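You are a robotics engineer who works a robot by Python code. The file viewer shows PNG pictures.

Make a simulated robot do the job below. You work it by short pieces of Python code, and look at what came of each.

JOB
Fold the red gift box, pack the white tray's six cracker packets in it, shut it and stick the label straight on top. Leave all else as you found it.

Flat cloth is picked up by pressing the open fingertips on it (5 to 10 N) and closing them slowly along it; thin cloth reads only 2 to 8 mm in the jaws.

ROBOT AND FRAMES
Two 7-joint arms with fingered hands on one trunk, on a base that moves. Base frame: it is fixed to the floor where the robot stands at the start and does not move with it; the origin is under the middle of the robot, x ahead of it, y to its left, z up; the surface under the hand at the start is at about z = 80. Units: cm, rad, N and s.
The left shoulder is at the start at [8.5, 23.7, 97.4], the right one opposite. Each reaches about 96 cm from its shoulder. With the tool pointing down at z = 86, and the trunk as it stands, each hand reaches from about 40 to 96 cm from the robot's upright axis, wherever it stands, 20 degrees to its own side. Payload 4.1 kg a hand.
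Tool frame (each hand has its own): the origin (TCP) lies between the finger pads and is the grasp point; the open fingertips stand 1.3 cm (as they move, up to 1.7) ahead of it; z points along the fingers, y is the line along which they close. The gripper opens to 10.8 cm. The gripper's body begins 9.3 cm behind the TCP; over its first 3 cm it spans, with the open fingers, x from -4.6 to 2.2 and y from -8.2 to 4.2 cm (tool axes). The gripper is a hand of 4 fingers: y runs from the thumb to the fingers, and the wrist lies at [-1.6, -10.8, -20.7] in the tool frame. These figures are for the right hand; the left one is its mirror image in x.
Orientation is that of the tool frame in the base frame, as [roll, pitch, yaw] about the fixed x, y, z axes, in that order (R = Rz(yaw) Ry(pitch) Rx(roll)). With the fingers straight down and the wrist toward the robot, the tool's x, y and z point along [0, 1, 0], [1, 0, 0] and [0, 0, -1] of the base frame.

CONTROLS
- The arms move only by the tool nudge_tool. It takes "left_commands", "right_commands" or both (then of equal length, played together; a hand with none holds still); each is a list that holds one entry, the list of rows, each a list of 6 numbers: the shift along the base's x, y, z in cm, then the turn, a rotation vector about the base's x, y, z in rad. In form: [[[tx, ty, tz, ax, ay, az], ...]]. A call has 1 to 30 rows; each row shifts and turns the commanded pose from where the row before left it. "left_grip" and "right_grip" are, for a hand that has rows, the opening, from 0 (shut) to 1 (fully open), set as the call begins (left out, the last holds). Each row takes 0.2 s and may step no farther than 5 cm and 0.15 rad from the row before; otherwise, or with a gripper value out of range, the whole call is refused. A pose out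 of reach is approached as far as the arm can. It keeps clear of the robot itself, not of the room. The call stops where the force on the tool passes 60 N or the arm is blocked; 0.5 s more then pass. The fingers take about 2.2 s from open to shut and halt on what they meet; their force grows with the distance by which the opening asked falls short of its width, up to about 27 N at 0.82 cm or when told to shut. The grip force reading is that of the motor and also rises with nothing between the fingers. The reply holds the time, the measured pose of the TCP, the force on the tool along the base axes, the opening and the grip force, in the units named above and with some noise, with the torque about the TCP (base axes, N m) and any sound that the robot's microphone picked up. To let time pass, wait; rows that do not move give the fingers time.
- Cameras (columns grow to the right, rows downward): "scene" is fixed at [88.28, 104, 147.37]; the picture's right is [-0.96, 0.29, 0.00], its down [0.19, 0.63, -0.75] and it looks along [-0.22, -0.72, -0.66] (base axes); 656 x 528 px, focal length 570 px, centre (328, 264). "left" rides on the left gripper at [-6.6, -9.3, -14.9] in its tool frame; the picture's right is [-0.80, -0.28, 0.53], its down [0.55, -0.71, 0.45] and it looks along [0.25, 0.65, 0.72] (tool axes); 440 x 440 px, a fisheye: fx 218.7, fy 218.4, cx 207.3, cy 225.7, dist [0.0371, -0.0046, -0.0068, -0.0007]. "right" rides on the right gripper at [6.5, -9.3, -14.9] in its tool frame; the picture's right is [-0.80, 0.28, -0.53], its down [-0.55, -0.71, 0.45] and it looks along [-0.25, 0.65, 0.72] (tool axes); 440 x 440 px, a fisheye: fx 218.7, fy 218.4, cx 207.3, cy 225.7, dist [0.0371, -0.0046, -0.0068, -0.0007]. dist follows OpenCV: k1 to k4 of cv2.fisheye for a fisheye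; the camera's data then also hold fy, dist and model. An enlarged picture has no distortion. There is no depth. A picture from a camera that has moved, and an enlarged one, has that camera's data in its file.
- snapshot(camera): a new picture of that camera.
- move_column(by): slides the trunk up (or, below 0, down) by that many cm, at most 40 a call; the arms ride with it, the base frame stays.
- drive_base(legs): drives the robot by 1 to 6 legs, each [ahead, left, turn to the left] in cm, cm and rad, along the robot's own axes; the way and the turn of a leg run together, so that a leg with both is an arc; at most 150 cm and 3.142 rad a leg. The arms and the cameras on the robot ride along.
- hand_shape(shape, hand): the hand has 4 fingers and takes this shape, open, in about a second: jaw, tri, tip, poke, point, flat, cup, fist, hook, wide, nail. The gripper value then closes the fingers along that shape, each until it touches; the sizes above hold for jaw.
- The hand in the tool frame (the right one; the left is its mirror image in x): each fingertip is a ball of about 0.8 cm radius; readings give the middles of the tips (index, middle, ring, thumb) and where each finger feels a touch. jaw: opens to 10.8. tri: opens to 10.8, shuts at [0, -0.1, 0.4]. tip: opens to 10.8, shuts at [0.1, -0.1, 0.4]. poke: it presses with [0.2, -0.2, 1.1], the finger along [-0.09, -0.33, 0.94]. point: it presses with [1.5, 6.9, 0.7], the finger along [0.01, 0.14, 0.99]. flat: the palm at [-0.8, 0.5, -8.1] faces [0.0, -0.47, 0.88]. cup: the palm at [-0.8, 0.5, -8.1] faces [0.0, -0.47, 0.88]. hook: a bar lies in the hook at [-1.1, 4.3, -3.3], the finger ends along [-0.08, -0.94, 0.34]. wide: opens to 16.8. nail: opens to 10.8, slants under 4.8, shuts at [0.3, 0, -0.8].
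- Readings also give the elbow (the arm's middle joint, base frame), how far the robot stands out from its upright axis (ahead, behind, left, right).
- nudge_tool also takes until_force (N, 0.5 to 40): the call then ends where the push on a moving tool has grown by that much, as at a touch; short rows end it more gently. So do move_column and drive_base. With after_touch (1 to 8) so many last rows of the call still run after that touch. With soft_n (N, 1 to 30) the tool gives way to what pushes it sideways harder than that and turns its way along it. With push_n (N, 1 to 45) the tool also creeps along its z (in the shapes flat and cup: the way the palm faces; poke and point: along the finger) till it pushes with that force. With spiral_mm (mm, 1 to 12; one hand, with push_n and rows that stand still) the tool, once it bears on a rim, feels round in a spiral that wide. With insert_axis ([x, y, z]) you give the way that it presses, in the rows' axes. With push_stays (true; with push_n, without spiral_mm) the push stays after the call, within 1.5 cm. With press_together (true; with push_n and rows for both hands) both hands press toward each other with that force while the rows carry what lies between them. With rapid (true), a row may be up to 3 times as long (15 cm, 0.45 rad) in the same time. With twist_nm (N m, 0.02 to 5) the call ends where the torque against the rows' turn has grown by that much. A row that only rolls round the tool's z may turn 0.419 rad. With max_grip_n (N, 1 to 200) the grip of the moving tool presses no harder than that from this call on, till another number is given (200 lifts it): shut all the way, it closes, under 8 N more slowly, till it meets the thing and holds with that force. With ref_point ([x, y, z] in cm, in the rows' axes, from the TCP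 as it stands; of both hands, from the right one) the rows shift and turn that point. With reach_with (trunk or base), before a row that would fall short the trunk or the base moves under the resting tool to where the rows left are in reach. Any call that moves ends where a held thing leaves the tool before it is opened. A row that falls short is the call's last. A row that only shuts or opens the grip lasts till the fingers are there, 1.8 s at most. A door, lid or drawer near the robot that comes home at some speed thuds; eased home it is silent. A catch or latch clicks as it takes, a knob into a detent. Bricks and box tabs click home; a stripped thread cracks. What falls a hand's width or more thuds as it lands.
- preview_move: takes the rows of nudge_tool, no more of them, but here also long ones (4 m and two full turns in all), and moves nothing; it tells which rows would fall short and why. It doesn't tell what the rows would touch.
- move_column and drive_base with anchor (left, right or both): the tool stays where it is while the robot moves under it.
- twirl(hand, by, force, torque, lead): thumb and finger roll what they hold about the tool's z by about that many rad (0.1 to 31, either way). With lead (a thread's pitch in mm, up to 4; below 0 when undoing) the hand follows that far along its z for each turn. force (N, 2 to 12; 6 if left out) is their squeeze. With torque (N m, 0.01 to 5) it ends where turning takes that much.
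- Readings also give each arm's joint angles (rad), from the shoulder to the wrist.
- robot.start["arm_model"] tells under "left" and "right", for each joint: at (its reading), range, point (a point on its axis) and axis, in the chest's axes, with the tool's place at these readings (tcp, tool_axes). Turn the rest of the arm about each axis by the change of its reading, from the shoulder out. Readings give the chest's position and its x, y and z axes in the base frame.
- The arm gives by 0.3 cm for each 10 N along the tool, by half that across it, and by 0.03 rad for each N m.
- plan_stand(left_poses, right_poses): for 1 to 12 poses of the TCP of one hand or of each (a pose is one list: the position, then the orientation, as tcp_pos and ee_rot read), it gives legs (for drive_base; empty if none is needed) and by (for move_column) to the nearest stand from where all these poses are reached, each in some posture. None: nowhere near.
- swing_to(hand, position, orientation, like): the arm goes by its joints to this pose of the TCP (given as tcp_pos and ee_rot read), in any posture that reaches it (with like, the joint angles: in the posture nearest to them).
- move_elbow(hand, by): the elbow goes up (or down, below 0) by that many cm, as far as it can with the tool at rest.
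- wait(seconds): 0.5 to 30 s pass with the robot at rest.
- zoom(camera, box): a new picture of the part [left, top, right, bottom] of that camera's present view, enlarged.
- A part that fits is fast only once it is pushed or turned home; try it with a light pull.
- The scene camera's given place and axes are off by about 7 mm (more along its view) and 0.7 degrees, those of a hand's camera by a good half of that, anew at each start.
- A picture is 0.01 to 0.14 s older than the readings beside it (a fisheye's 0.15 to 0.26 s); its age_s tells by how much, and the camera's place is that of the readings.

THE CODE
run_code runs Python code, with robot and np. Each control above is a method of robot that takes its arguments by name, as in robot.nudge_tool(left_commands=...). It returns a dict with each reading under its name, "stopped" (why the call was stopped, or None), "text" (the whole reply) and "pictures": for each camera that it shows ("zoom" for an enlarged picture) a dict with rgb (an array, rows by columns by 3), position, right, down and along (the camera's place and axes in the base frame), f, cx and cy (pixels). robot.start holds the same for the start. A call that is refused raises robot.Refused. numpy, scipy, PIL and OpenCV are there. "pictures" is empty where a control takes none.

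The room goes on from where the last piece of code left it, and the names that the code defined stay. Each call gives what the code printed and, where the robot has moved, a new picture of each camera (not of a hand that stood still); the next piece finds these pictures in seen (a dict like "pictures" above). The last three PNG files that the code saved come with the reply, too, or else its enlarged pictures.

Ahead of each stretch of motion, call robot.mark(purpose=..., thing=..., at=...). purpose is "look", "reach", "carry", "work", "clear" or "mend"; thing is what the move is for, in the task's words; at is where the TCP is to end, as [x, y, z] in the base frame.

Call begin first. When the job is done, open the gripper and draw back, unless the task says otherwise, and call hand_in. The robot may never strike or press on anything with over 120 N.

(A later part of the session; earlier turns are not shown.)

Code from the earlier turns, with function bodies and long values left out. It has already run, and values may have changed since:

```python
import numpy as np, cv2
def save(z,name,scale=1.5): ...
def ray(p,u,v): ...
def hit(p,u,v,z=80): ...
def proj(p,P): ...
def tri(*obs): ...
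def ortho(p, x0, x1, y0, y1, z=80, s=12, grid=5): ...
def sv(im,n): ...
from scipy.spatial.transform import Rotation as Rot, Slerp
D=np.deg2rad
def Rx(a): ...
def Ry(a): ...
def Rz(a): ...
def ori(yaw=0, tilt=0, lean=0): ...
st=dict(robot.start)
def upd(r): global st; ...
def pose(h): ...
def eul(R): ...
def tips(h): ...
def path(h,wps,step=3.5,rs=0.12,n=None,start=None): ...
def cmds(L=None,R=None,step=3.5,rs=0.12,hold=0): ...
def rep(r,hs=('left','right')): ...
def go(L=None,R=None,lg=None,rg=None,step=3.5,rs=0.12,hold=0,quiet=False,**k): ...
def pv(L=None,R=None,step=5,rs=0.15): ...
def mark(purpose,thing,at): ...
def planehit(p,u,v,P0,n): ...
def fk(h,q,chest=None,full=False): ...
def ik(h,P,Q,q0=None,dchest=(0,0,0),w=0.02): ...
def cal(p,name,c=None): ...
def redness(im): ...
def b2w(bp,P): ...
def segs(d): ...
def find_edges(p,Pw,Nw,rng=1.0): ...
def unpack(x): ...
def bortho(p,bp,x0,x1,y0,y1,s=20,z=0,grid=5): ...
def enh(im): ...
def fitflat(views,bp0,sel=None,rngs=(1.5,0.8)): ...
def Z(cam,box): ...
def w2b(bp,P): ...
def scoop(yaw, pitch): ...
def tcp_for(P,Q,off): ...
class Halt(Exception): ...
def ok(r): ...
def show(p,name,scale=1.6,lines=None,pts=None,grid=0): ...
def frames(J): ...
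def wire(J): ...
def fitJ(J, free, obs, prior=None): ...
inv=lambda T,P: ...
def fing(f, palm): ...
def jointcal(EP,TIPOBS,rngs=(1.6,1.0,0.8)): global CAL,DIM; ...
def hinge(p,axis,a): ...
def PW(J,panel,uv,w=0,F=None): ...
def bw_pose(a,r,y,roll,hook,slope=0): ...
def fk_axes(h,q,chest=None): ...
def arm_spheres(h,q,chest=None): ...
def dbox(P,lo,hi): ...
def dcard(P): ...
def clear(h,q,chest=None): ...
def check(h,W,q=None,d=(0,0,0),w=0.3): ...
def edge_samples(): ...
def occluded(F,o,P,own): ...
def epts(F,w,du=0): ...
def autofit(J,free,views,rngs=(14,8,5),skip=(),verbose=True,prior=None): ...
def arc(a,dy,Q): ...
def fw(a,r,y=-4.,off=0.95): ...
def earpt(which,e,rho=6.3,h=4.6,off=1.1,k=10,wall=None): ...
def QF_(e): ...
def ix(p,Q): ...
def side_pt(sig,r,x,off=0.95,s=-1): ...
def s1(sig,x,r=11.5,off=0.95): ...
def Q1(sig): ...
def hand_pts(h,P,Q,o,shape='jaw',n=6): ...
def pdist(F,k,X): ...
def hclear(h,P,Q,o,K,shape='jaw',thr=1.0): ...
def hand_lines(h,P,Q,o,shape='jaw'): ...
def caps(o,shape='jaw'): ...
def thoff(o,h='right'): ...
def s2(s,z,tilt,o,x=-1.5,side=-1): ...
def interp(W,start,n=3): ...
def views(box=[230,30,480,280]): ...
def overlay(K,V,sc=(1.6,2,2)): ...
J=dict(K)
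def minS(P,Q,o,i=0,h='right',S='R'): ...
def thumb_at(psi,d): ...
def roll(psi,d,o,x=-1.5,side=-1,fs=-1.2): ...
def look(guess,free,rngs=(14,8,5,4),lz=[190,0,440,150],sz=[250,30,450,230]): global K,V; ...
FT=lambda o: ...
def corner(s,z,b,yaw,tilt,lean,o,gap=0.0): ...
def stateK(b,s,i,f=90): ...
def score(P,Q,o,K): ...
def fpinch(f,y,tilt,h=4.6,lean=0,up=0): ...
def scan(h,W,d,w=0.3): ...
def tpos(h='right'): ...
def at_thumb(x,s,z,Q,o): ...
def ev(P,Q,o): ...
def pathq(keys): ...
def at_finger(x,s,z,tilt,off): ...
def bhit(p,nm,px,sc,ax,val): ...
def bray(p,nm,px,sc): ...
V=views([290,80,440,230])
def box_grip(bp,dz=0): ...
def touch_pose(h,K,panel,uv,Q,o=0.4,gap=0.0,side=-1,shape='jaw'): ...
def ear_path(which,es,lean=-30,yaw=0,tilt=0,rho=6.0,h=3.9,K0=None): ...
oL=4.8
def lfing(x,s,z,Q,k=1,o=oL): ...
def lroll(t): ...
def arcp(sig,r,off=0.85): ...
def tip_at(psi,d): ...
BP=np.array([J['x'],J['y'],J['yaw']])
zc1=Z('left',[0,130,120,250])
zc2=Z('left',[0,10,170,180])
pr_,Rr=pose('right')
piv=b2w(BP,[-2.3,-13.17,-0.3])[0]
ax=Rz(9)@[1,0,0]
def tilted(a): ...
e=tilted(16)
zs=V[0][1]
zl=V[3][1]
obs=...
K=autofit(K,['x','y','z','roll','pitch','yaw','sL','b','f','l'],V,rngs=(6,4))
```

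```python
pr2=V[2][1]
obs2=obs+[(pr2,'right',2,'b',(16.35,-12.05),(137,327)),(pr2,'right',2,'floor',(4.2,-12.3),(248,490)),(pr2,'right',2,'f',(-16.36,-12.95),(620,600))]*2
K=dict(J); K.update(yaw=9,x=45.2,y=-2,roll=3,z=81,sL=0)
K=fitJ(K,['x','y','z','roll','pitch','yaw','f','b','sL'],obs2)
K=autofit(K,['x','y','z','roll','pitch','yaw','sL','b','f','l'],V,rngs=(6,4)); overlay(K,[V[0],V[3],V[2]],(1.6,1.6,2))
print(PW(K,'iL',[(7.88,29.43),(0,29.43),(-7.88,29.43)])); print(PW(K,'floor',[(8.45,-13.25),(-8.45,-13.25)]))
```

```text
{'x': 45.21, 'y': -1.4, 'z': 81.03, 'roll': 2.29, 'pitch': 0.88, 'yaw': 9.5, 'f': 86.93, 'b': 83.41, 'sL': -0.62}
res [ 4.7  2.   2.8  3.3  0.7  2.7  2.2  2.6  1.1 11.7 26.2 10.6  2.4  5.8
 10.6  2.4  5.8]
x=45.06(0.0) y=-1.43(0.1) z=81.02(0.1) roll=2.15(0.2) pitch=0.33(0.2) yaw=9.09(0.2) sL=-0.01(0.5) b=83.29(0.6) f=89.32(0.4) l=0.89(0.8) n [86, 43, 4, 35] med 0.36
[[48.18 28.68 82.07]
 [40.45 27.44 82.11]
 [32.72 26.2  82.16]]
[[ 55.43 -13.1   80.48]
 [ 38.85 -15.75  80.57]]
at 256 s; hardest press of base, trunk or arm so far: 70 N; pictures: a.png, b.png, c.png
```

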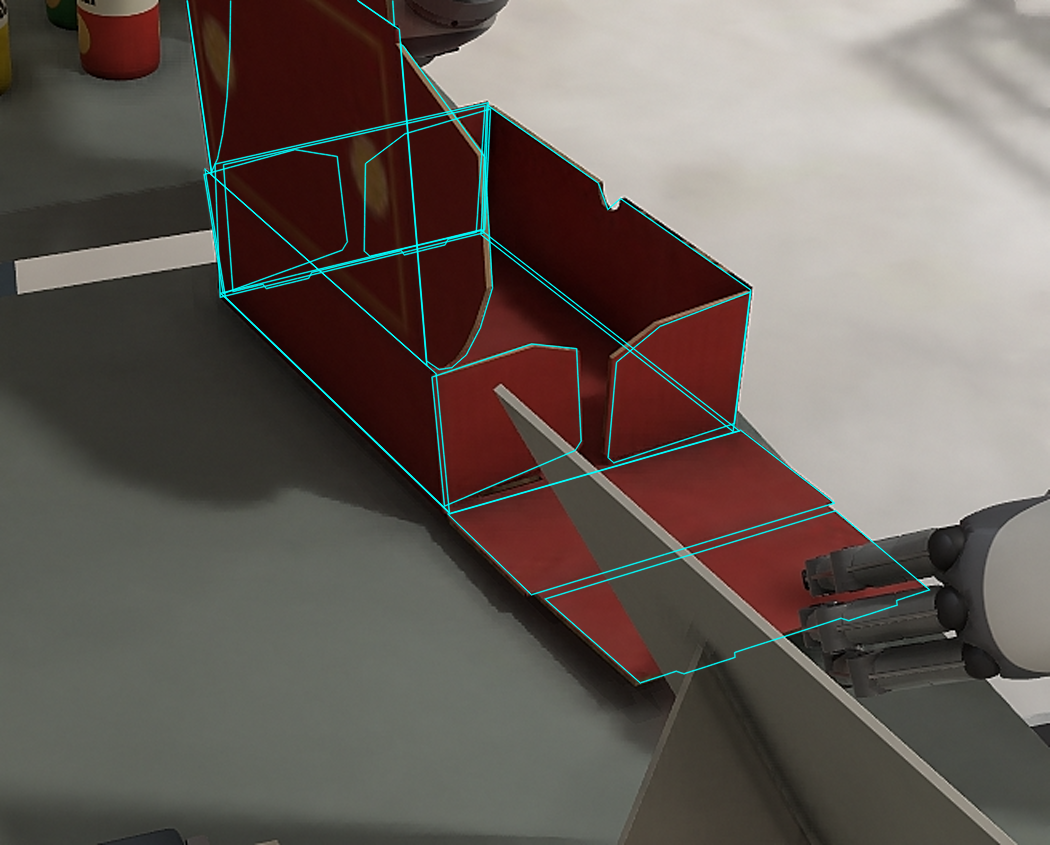

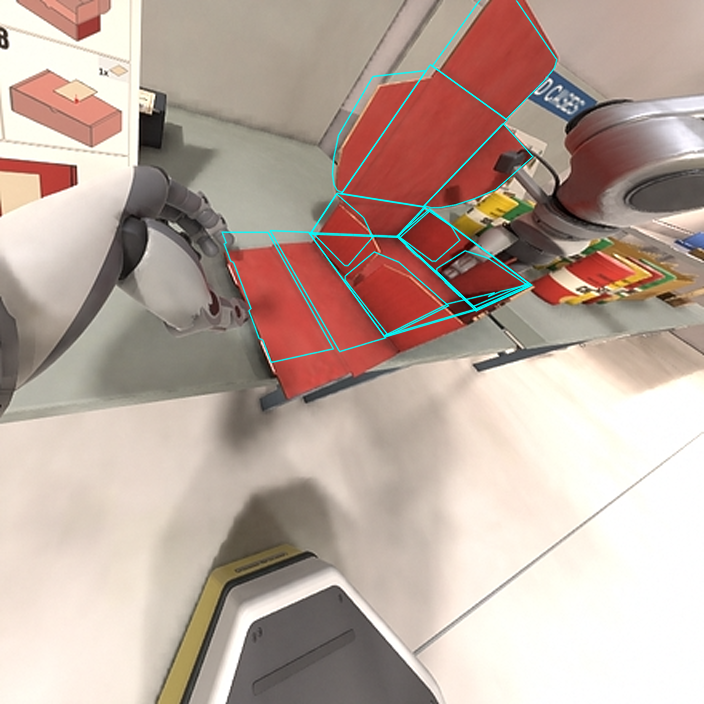

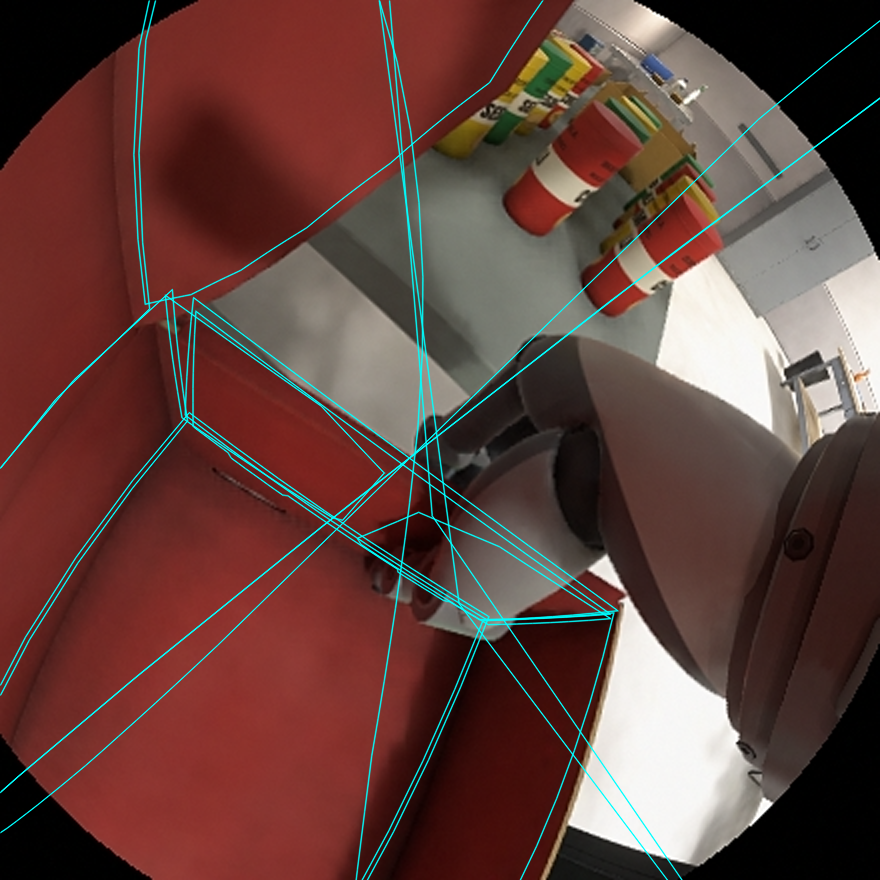

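```python
pr_,Rr=pose('right'); piv=PW(K,'floor',[(-2.3,-13.25,-0.28)])[0]; ax=Rz(9)@[1,0,0]
def tilted(a): M=Rot.from_rotvec(ax*D(a)).as_matrix(); return (piv+M@(pr_-piv),M@Rr)
e=tilted(15)
r=pv(R=[e]); check('right',[e])
if 'every row' in r['text']:
    mark('work','red gift box, tip it to lift the left flap',e[0])
    ok(go(R=[tilted(7),e],rs=0.04,hold=3))
    K0=dict(K)
    V=views([290,70,490,270]); V.append(('left',Z('left',[160,100,420,360])))
    def tiltK(a,yaw=9.1):
        K=dict(K0); K.update(roll=a,yaw=yaw,pitch=0); p=PW(K,'floor',[(-2.3,-13.25,-0.28)])[0]; K['x']+=piv[0]-p[0]; K['y']+=piv[1]-p[1]; K['z']+=piv[2]-p[2]; return K
    overlay(tiltK(10),[V[0],V[3],V[2]],(1.6,1.6,2))
```

```text
every row is in reach
right fingertips at the last pose, as now bent (base frame): [[46.0, -15.7, 81.1], [44.1, -16.0, 81.1], [42.3, -16.4, 81.4], [44.7, -14.1, 82.2]]
[ 45.05 -15.51  81.68] err 0.0 [ 1.65  0.81 -2.    1.42 -1.39  1.06 -0.92] elb [ 25. -37. 123.] wr [ 43. -16. 105.] {'tubes': 20.9, 'table': 6.6, 'card': 50.7}
t 258.8 stopped: None
  right p [44.96, -15.61, 81.71] rot [-2.668, -0.023, 0.198] F [0.5, 0.3, -0.2] T [-0.08, 0.02, -0.05] open 0.33 ff 26.8
  | left_mean force: [0.2, 0.16, -0.43]
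  | right_mean force: [-0.18, 0.2, 0.34]
  | right_touch: [[0.95, 0.21, 0.55], [-0.98, 0.05, 0.36], [-2.8, -0.1, 0.16], [0.07, -0.92, 0.11]]
  | right joints allow a turn about the tool's z of: [6.283, -4.189]
  | hardest press of base, trunk or arm so far: 70 N
  | stops so far: 1
at 259 s; hardest press of base, trunk or arm so far: 70 N; pictures: scene, right, a.png, b.png, c.png
```

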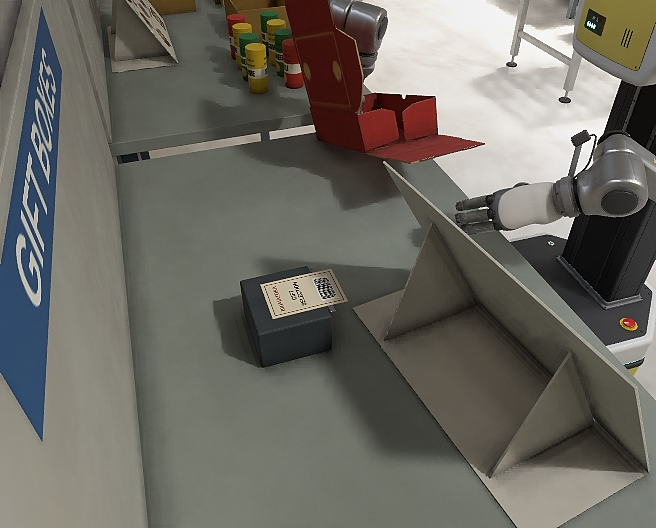

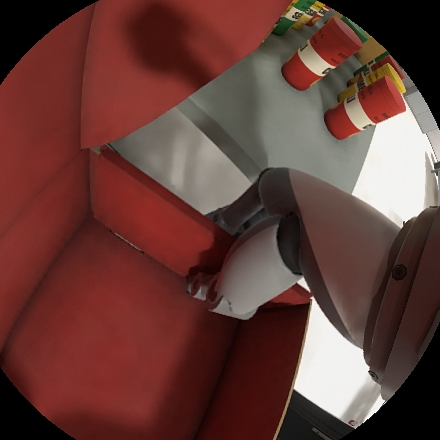

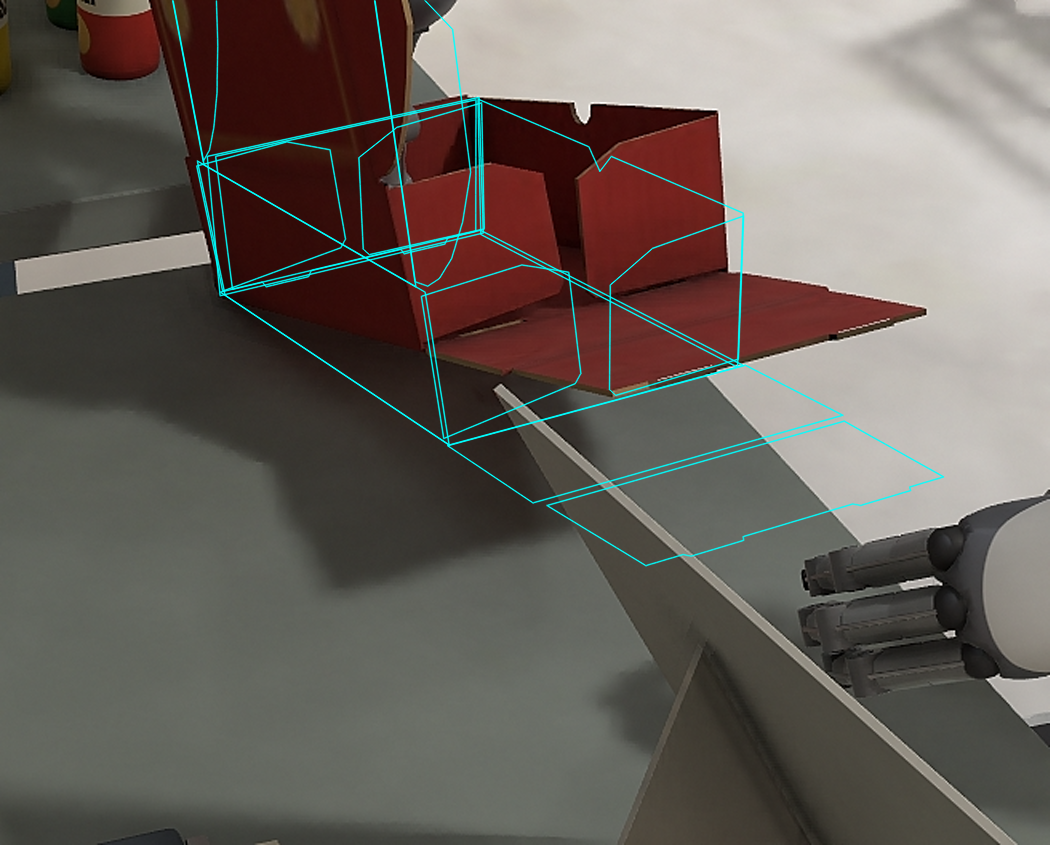

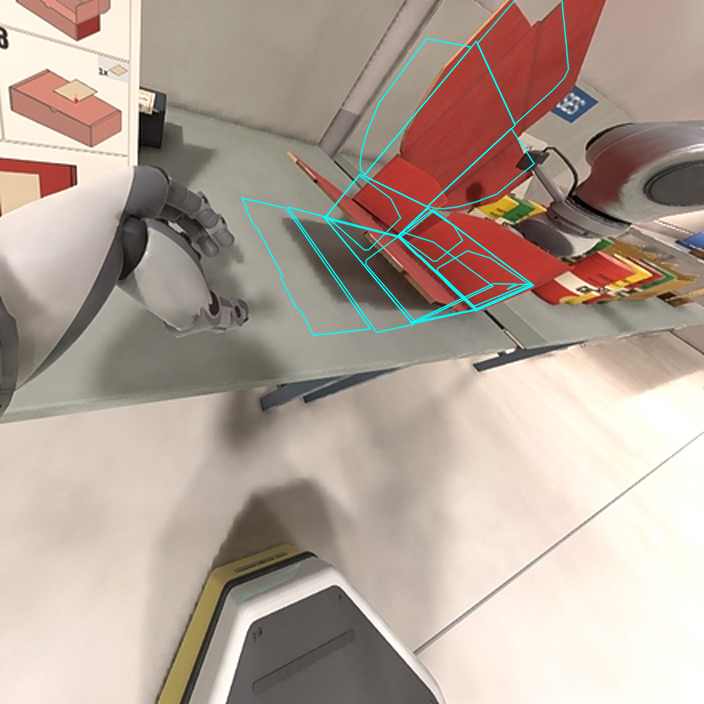

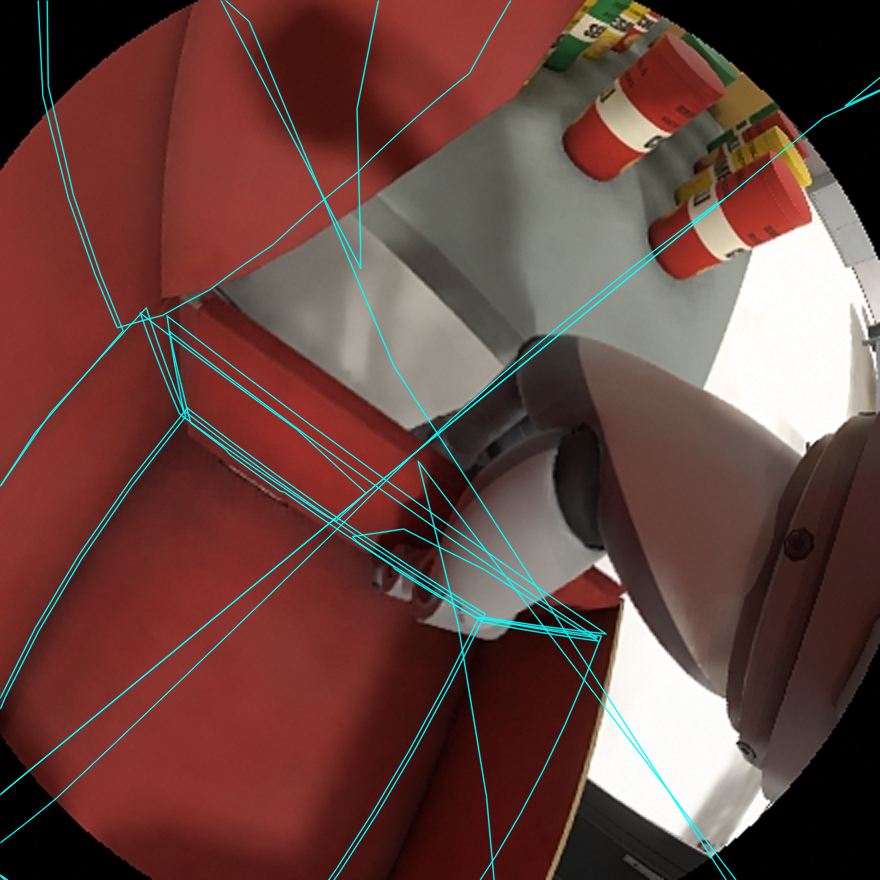

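```python
V=views([280,20,500,240]); V.append(('left',Z('left',[160,100,420,360])))
K=tiltK(21.5); K=autofit(K,['x','y','z','roll','pitch','yaw','sL','b'],V[:1],rngs=(20,12,8,5),prior=lambda K:list(3*(PW(K,'floor',[(-2.3,-13.25,-0.28)])[0]-piv)))
overlay(K,[V[0],V[3],V[2]],(1.6,1.6,2)); KT=dict(K)
BP=np.r_[piv[:2]+(Rz(9.1)@[2.3,13.17,0])[:2],9.1]; print(BP); J.update(x=BP[0],y=BP[1],yaw=BP[2],b=84,l=0)
QA=Rz(BP[2])@ori(0,0,-55); A1=lfing(1.5,*arcp(30,14.4),QA,0)
for P,Q in interp([A1],pose('left'),3): print(hclear('left',P,Q,oL,KT,thr=3))
check('left',[A1])
```

```text
x=45.51(0.1) y=-2.32(0.2) z=85.04(0.1) roll=20.74(0.1) pitch=0.53(0.2) yaw=7.80(0.1) sL=0.26(0.3) b=84.22(0.2) n [93] med 0.38
[45.07 -1.41  9.1 ]
{}
{}
{'table': ('ri3', 2.8)}
[39.12 24.98 85.98] err 0.0 [ 0.08  0.65 -0.1   2.17  0.94 -0.97  0.99] elb [-6. 48. 85.] wr [26. 41. 97.] {'tubes': 75.9, 'table': 7.2, 'card': 10.1}
at 259 s; hardest press of base, trunk or arm so far: 70 N; pictures: a.png, b.png, c.png
```

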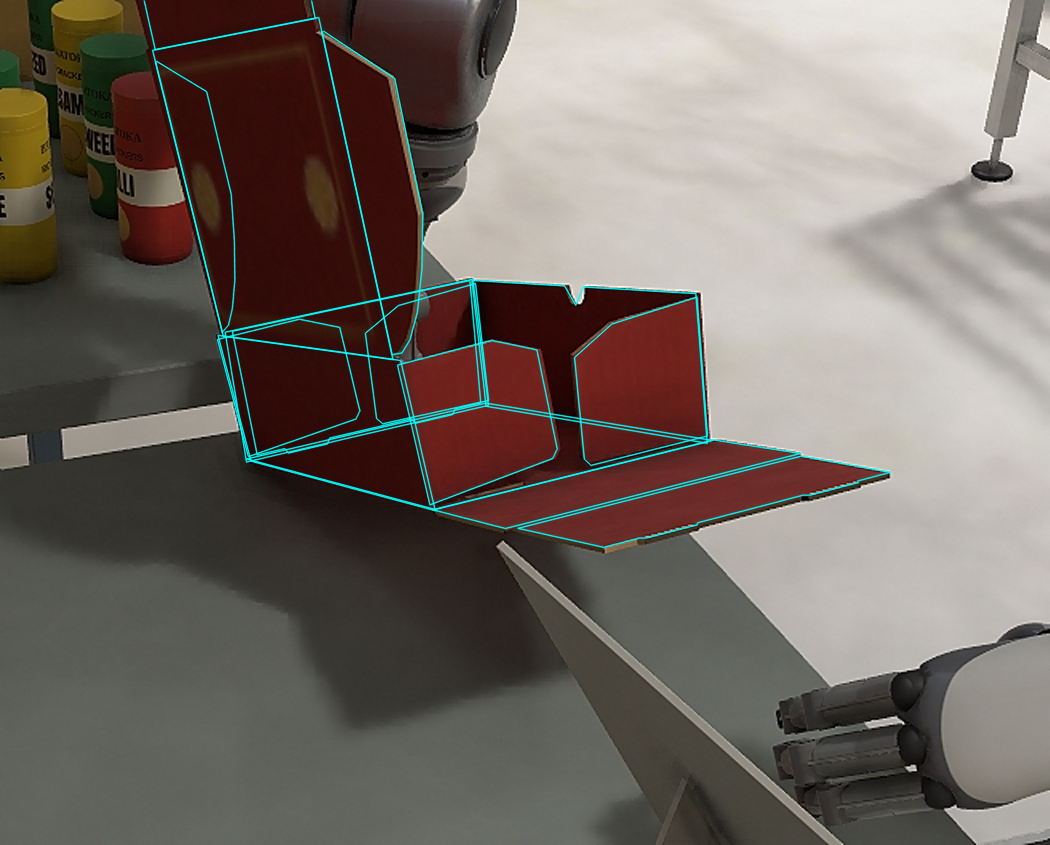

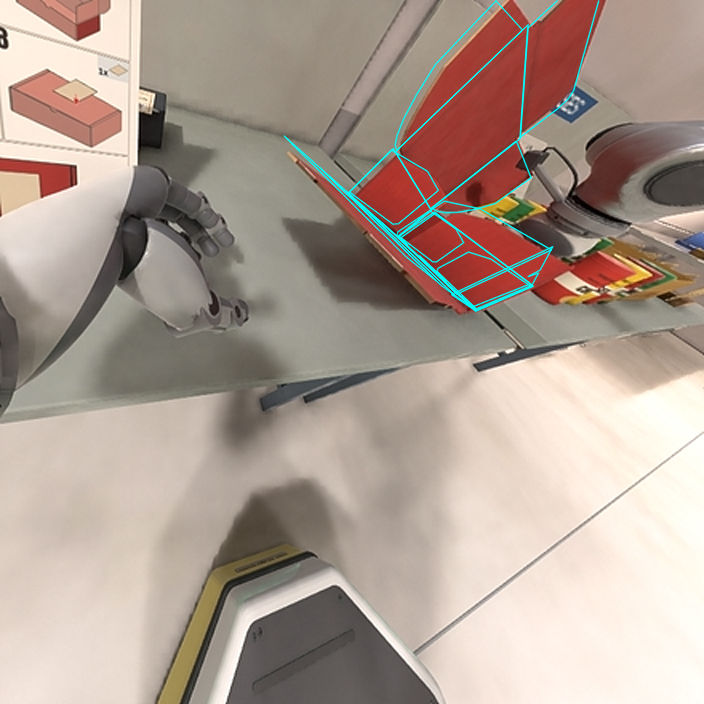

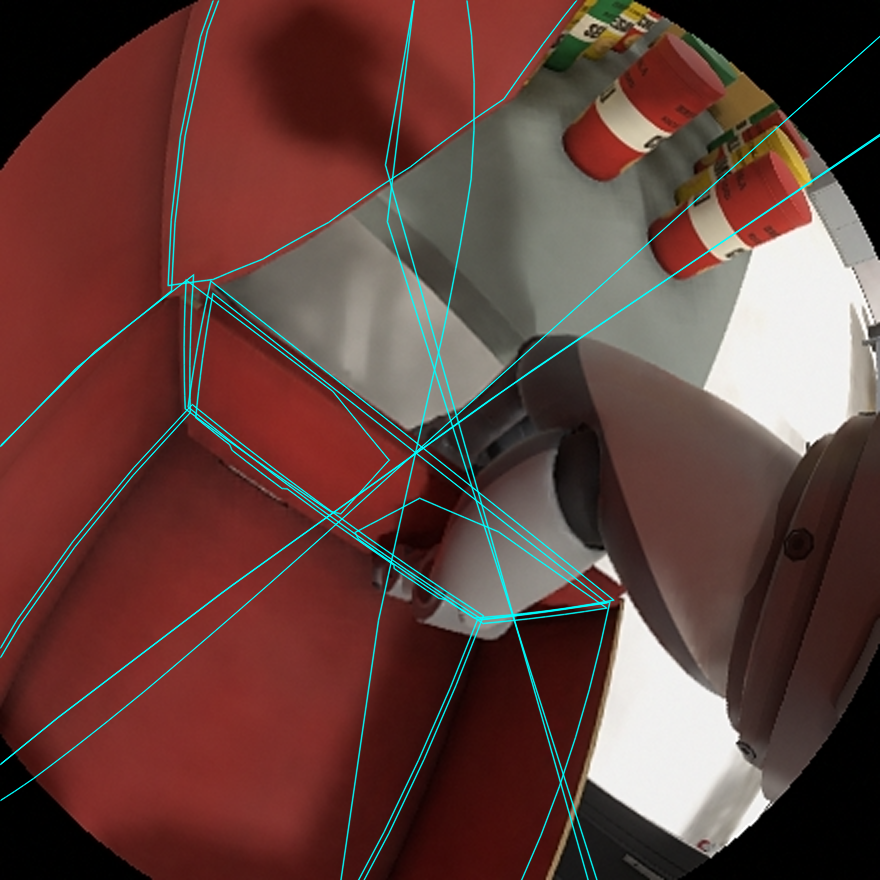

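```python
pr_,Rr=pose('right')
e=tilted(-31.5); e=(e[0]+[0,0,-0.1],e[1]); print(e[0],Rot.from_matrix(e[1]).as_euler('xyz'))
rowsR=[[0.]*6]*1+path('right',[tilted(-10),tilted(-20),e],n=13)
rowsL=path('left',[A1],n=4)+[[0.]*6]*10
mark('work','red gift box, fold the left side wall up',A1[0])
r=upd(robot.nudge_tool(left_commands=[rowsL],right_commands=[rowsR])); rep(r); ok(r)
r=upd(robot.nudge_tool(right_commands=[[[0.]*6]*6],push_n=20,push_stays=True)); rep(r)
look(dict(sL=28),['x','y','z','roll','yaw','sL','iL','b'],rngs=(14,10,6,4),lz=[160,100,420,360],sz=[290,70,490,270])
```

```text
[ 44.82 -14.74  81.83] [3.07 0.   0.2 ]
t 262.3 stopped: None
  left p [39.31, 24.86, 85.98] rot [3.137, 0.956, 1.725] F [0.7, 0.3, 0.0] T [-0.04, 0.0, 0.0] open 4.71 ff 0.1
  right p [44.89, -14.63, 81.77] rot [3.07, -0.002, 0.211] F [-0.2, -0.8, -0.3] T [0.06, -0.01, -0.05] open 0.44 ff 26.6
  | left_touch: [[-1.89, 4.26, -2.84], -, -, -]
  | right_touch: [[0.92, 0.32, 0.4], [-0.9, 0.06, 0.34], [-2.67, -0.05, -0.04], [-0.05, -0.68, 0.24]]
  | left joints allow a turn about the tool's z of: [3.665, -2.094]
  | right joints allow a turn about the tool's z of: [4.189, -3.316]
  | hardest press of base, trunk or arm so far: 70 N
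  | stops so far: 1
t 264.0 stopped: None
  left p [39.18, 24.84, 85.9] rot [3.135, 0.957, 1.725] F [0.1, 0.8, -0.2] T [-0.03, 0.07, 0.0] open 4.68 ff 0.1
  right p [44.86, -14.58, 81.71] rot [3.072, -0.003, 0.204] F [-1.6, 0.1, 19.5] T [0.13, 0.09, -0.12] open 0.62 ff 26.6
  | left_mean force: [0.04, 0.3, -0.5]
  | left_touch: [[-1.8, 4.23, -2.63], -, -, -]
  | right_mean force: [-2.4, 0.53, 17.03]
  | right_still pressing with: 20
  | right_touch: [[1.17, 0.25, 0.39], [-0.89, 0.17, 0.3], [-2.67, -0.12, -0.04], [-0.01, -0.8, 0.15]]
  | right joints allow a turn about the tool's z of: [4.189, -3.316]
  | hardest press of base, trunk or arm so far: 70 N
  | stops so far: 1
x=45.84(0.0) y=-1.60(0.0) z=82.26(0.0) roll=8.53(0.1) yaw=5.87(0.1) sL=6.67(0.4) iL=6.67(0.7) b=84.17(0.1) n [77, 136, 2, 130] med 0.39
at 264 s; hardest press of base, trunk or arm so far: 70 N; pictures: scene, right, left, a.png, b.png, c.png
```

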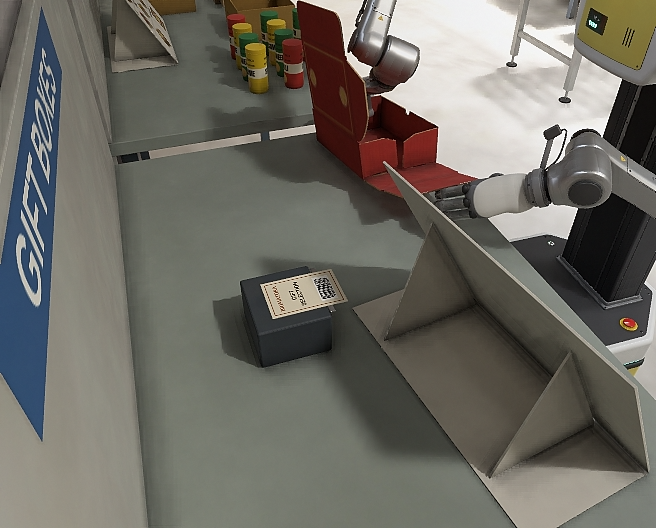

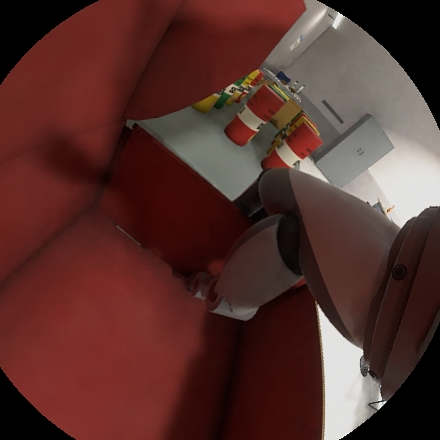

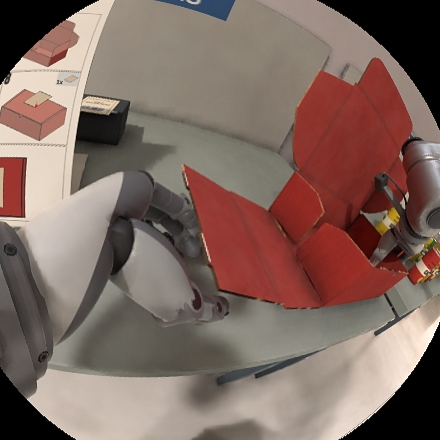

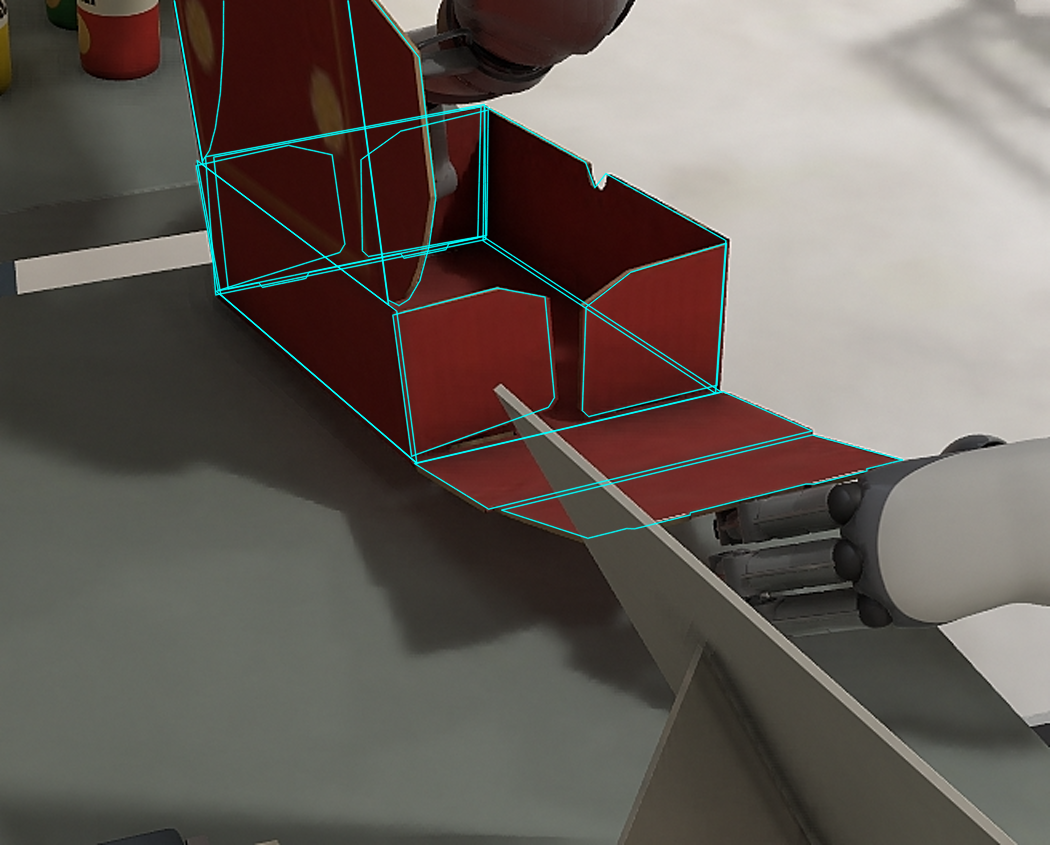

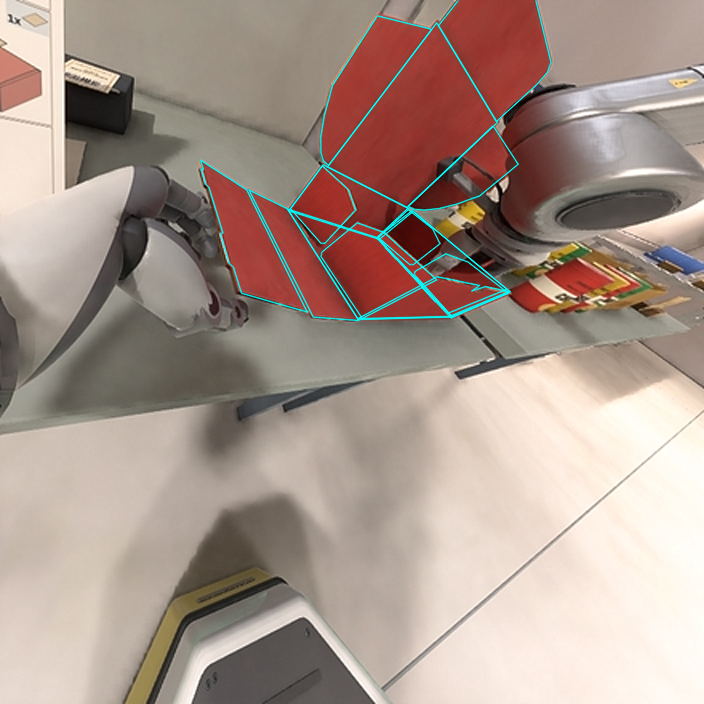

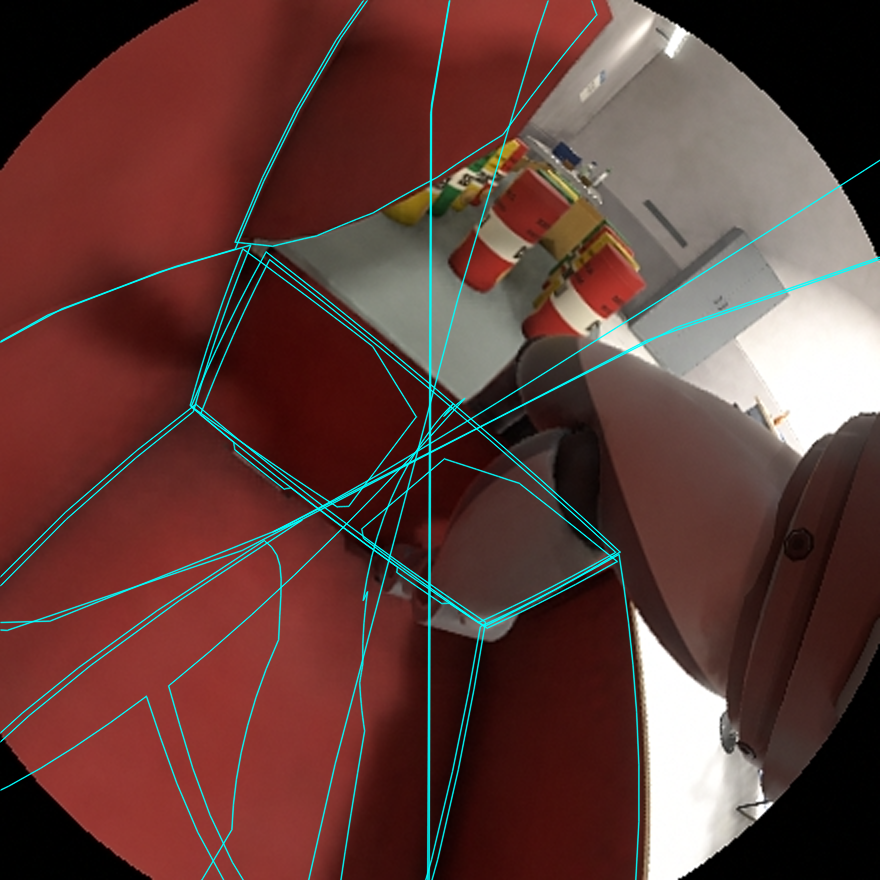

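```python
KT=dict(K)
BP=np.r_[PW(K,'floor',[(0,-13.25,-0.28)])[0][:2]+(Rz(K['yaw'])@[0,13.17,0])[:2],K['yaw']]; print(BP); J.update(x=BP[0],y=BP[1],yaw=BP[2],b=84.2)
QP=Rz(BP[2])@ori(-68,6,0); oR=10.0
PIN=at_thumb(-2.5,6.6,0.8,QP,oR); UP=(PIN[0]+[0,0,1.7],QP)
for P,Q in interp([UP],pose('right'),3): print(hclear('right',P,Q,oR,KT,thr=1.2))
print(hclear('right',*PIN,oR,J,thr=1.5)); check('right',[UP,PIN])
KEY=[(45,0,lfing(1,*arcp(45,13.8),lroll(0.15),0)),(60,0,lfing(0,*arcp(60,13.4),lroll(0.42),0)),(75,3,lfing(-1,*arcp(75,13.0),lroll(0.72),0)),(90,8,lfing(-0.5,*tip_at(8,4.9),lroll(1),0))]
for psi,d,ti in ((35,4.9,33),(60,4.9,27),(90,4.9,18),(120,5.1,7),(140,5.7,-1),(152,6.3,-4)): KEY.append((90,psi,lfing(0.8,*tip_at(psi,d),Rz(BP[2])@ori(-90,ti,0))))
def armdist(WL,pr):
    qr,_,_=ik('right',*pr,w=0.3); XR,rr=arm_spheres('right',qr); X2,r2,_=hand_pts('right',*pr,oR); XR=np.r_[XR,X2]; rr=np.r_[rr,r2]; q=None; out=[]
    for P,Q in WL:
        q,e,_=ik('left',P,Q,q0=q,w=0.3); XL,rl=arm_spheres('left',q); X2,r2,_=hand_pts('left',P,Q,oL); XL=np.r_[XL,X2]; rl=np.r_[rl,r2]
        out.append(round(float((np.linalg.norm(XL[:,None]-XR[None],axis=2)-rl[:,None]-rr[None]).min()),1))
    return out
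print(armdist([k[2] for k in KEY],PIN)); check('left',[k[2] for k in KEY])
```

```text
[45.82 -1.42  5.87]
{'floor': ('th2', -0.6), 'table': ('th2', 0.7)}
{'floor': ('th2', 0.0)}
{'floor': ('th2', 0.7)}
{'floor': ('th2', 0.0), 'sR': ('ix1', 1.0), 'table': ('th2', 0.3)}
[ 47.27 -13.    83.86] err 0.0 [ 1.84  0.46 -2.18  1.37 -1.65  1.3  -0.79] elb [ 27. -22. 127.] wr [ 40.  -2. 103.] {'tubes': 28.6, 'table': 10.4, 'card': 38.2}
[ 47.27 -13.    82.16] err 0.0 [ 1.81  0.44 -2.19  1.35 -1.66  1.28 -0.78] elb [ 28. -22. 126.] wr [ 40.  -2. 102.] {'tubes': 28.5, 'table': 8.7, 'card': 37.9}
[19.9, 16.6, 13.1, 8.3, 6.0, 4.2, 3.0, 3.4, 2.7, 3.2]
[41.39 23.25 88.21] err 0.0 [ 0.2   0.7  -0.13  2.07  1.18 -0.91  0.66] elb [-1. 50. 87.] wr [30. 41. 98.] {'tubes': 73.9, 'table': 9.9, 'card': 9.7}
[41.54 21.15 89.62] err 0.0 [ 0.28  0.69 -0.1   1.99  1.48 -0.95  0.1 ] elb [ 1. 49. 88.] wr [33. 41. 98.] {'tubes': 70.9, 'table': 11.7, 'card': 11.9}
[42.25 18.5  90.56] err 0.0 [ 0.41  0.64 -0.09  1.86  1.69 -1.14 -0.44] elb [ 6. 47. 89.] wr [38. 40. 99.] {'tubes': 67.2, 'table': 11.4, 'card': 9.9}
[44.57 14.61 92.  ] err 0.0 [ 0.6   0.58 -0.14  1.7   1.77 -1.32 -0.85] elb [13. 44. 91.] wr [ 44.  36. 102.] {'tubes': 62.4, 'table': 9.5, 'card': 7.1}
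[44.22 12.19 91.64] err 0.0 [ 0.62  0.57 -0.2   1.74  1.7  -1.3  -0.78] elb [13. 43. 91.] wr [ 44.  33. 103.] {'tubes': 59.5, 'table': 9.5, 'card': 8.8}
[44.39 10.48 90.6 ] err 0.0 [ 0.66  0.56 -0.28  1.75  1.6  -1.3  -0.71] elb [15. 42. 92.] wr [ 44.  30. 104.] {'tubes': 56.8, 'table': 9.8, 'card': 10.7}
[44.5   9.38 88.66] err 0.0 [ 0.71  0.55 -0.38  1.75  1.49 -1.34 -0.63] elb [16. 41. 93.] wr [ 44.  26. 105.] {'tubes': 54.1, 'table': 10.1, 'card': 13.1}
[44.51  9.37 86.49] err 0.0 [ 0.77  0.55 -0.49  1.74  1.37 -1.41 -0.55] elb [18. 40. 94.] wr [ 45.  23. 106.] {'tubes': 51.9, 'table': 10.7, 'card': 15.8}
[44.46  9.8  84.82] err 0.0 [ 0.81  0.55 -0.57  1.72  1.3  -1.46 -0.51] elb [19. 40. 95.] wr [ 45.  20. 106.] {'tubes': 50.9, 'table': 11.0, 'card': 17.6}
[44.41 10.35 83.58] err 0.0 [ 0.82  0.55 -0.61  1.71  1.27 -1.48 -0.5 ] elb [19. 40. 95.] wr [ 45.  20. 105.] {'tubes': 50.8, 'table': 10.0, 'card': 17.8}
at 264 s; hardest press of base, trunk or arm so far: 70 N; pictures: none, as the robot has not moved
```

```python
pr_,Rr=pose('right')
mark('work','red gift box, hold the floor down',PIN[0])
dz=np.array([0,0,1.0])
ok(go(R=[(pr_+[0,0,2.4],Rr),(UP[0]+dz,QP)],rg=oR/10.8,step=1.0,rs=0.07)); print(tpos())
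p,R=pose('right')
ok(go(R=[(PIN[0],R)],step=0.4))
r=upd(robot.nudge_tool(right_commands=[[[0.]*6]*5],push_n=13,push_stays=True)); rep(r); print(tpos(),st['right_fingertips'])
look(dict(sL=28,iL=5),['x','y','z','roll','yaw','sL','iL','b','f'],rngs=(14,10,6,4),lz=[160,100,420,360],sz=[290,70,490,270])
```

```text
t 265.9 stopped: None
  right p [47.34, -12.97, 84.03] rot [3.036, 0.001, 0.488] F [0.5, 0.2, 0.3] T [0.01, 0.0, 0.0] open 8.88 ff 0.1
  | left_touch: [[-1.8, 4.22, -2.85], -, -, -]
  | right joints allow a turn about the tool's z of: [4.538, -2.967]
  | hardest press of base, trunk or arm so far: 70 N
  | stops so far: 1
[[ 3.05 -2.65  3.77]
 [ 1.28 -3.32  3.71]
 [-0.41 -4.02  4.29]
 [-2.18  6.14  2.92]]
t 267.5 stopped: None
  right p [47.18, -13.03, 82.38] rot [3.047, 0.001, 0.488] F [-0.1, -0.4, 4.8] T [0.29, 0.18, -0.04] open 10.08 ff 0.1
  | left_touch: [[-1.71, 4.27, -1.68], -, -, -]
  | right_touch: [[1.42, 3.19, -5.28], -, -, [-0.27, -5.75, 1.23]]
  | right joints allow a turn about the tool's z of: [4.363, -2.967]
  | hardest press of base, trunk or arm so far: 70 N
  | stops so far: 1
t 269.0 stopped: None
  left p [39.07, 24.8, 85.9] rot [3.139, 0.956, 1.728] F [0.2, 1.4, -1.0] T [0.02, 0.02, 0.02] open 4.71 ff 0.1
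  right p [47.38, -13.22, 81.81] rot [3.056, 0.001, 0.488] F [-0.2, -1.8, 11.3] T [0.64, 0.4, 0.03] open 9.84 ff 0.0
  | left_mean force: [-0.13, 0.17, -1.21]
  | left_touch: [[-1.84, 4.01, -1.21], -, -, -]
  | right_mean force: [0.6, -1.73, 7.49]
  | right_still pressing with: 13
  | right_touch: [-, -, -, [-0.43, -6.77, 0.89]]
  | right joints allow a turn about the tool's z of: [4.363, -2.967]
  | hardest press of base, trunk or arm so far: 70 N
  | stops so far: 1
[[ 3.27 -3.79  1.7 ]
 [ 1.56 -4.42  1.53]
 [-0.09 -5.22  1.93]
 [-2.55  6.6   0.86]] [[0.81, 5.78, 0.3], [-1.02, 5.71, 0.47], [-2.85, 5.86, 0.08], [-0.68, -6.06, 0.13]]
x=45.58(0.0) y=-1.49(0.0) z=80.33(0.0) roll=-0.32(0.1) yaw=5.38(0.1) sL=22.93(0.4) iL=15.28(0.7) b=84.76(0.1) f=89.30(0.3) n [75, 138, 13, 129] med 0.35
at 269 s; hardest press of base, trunk or arm so far: 70 N; pictures: scene, right, a.png, b.png, c.png
```

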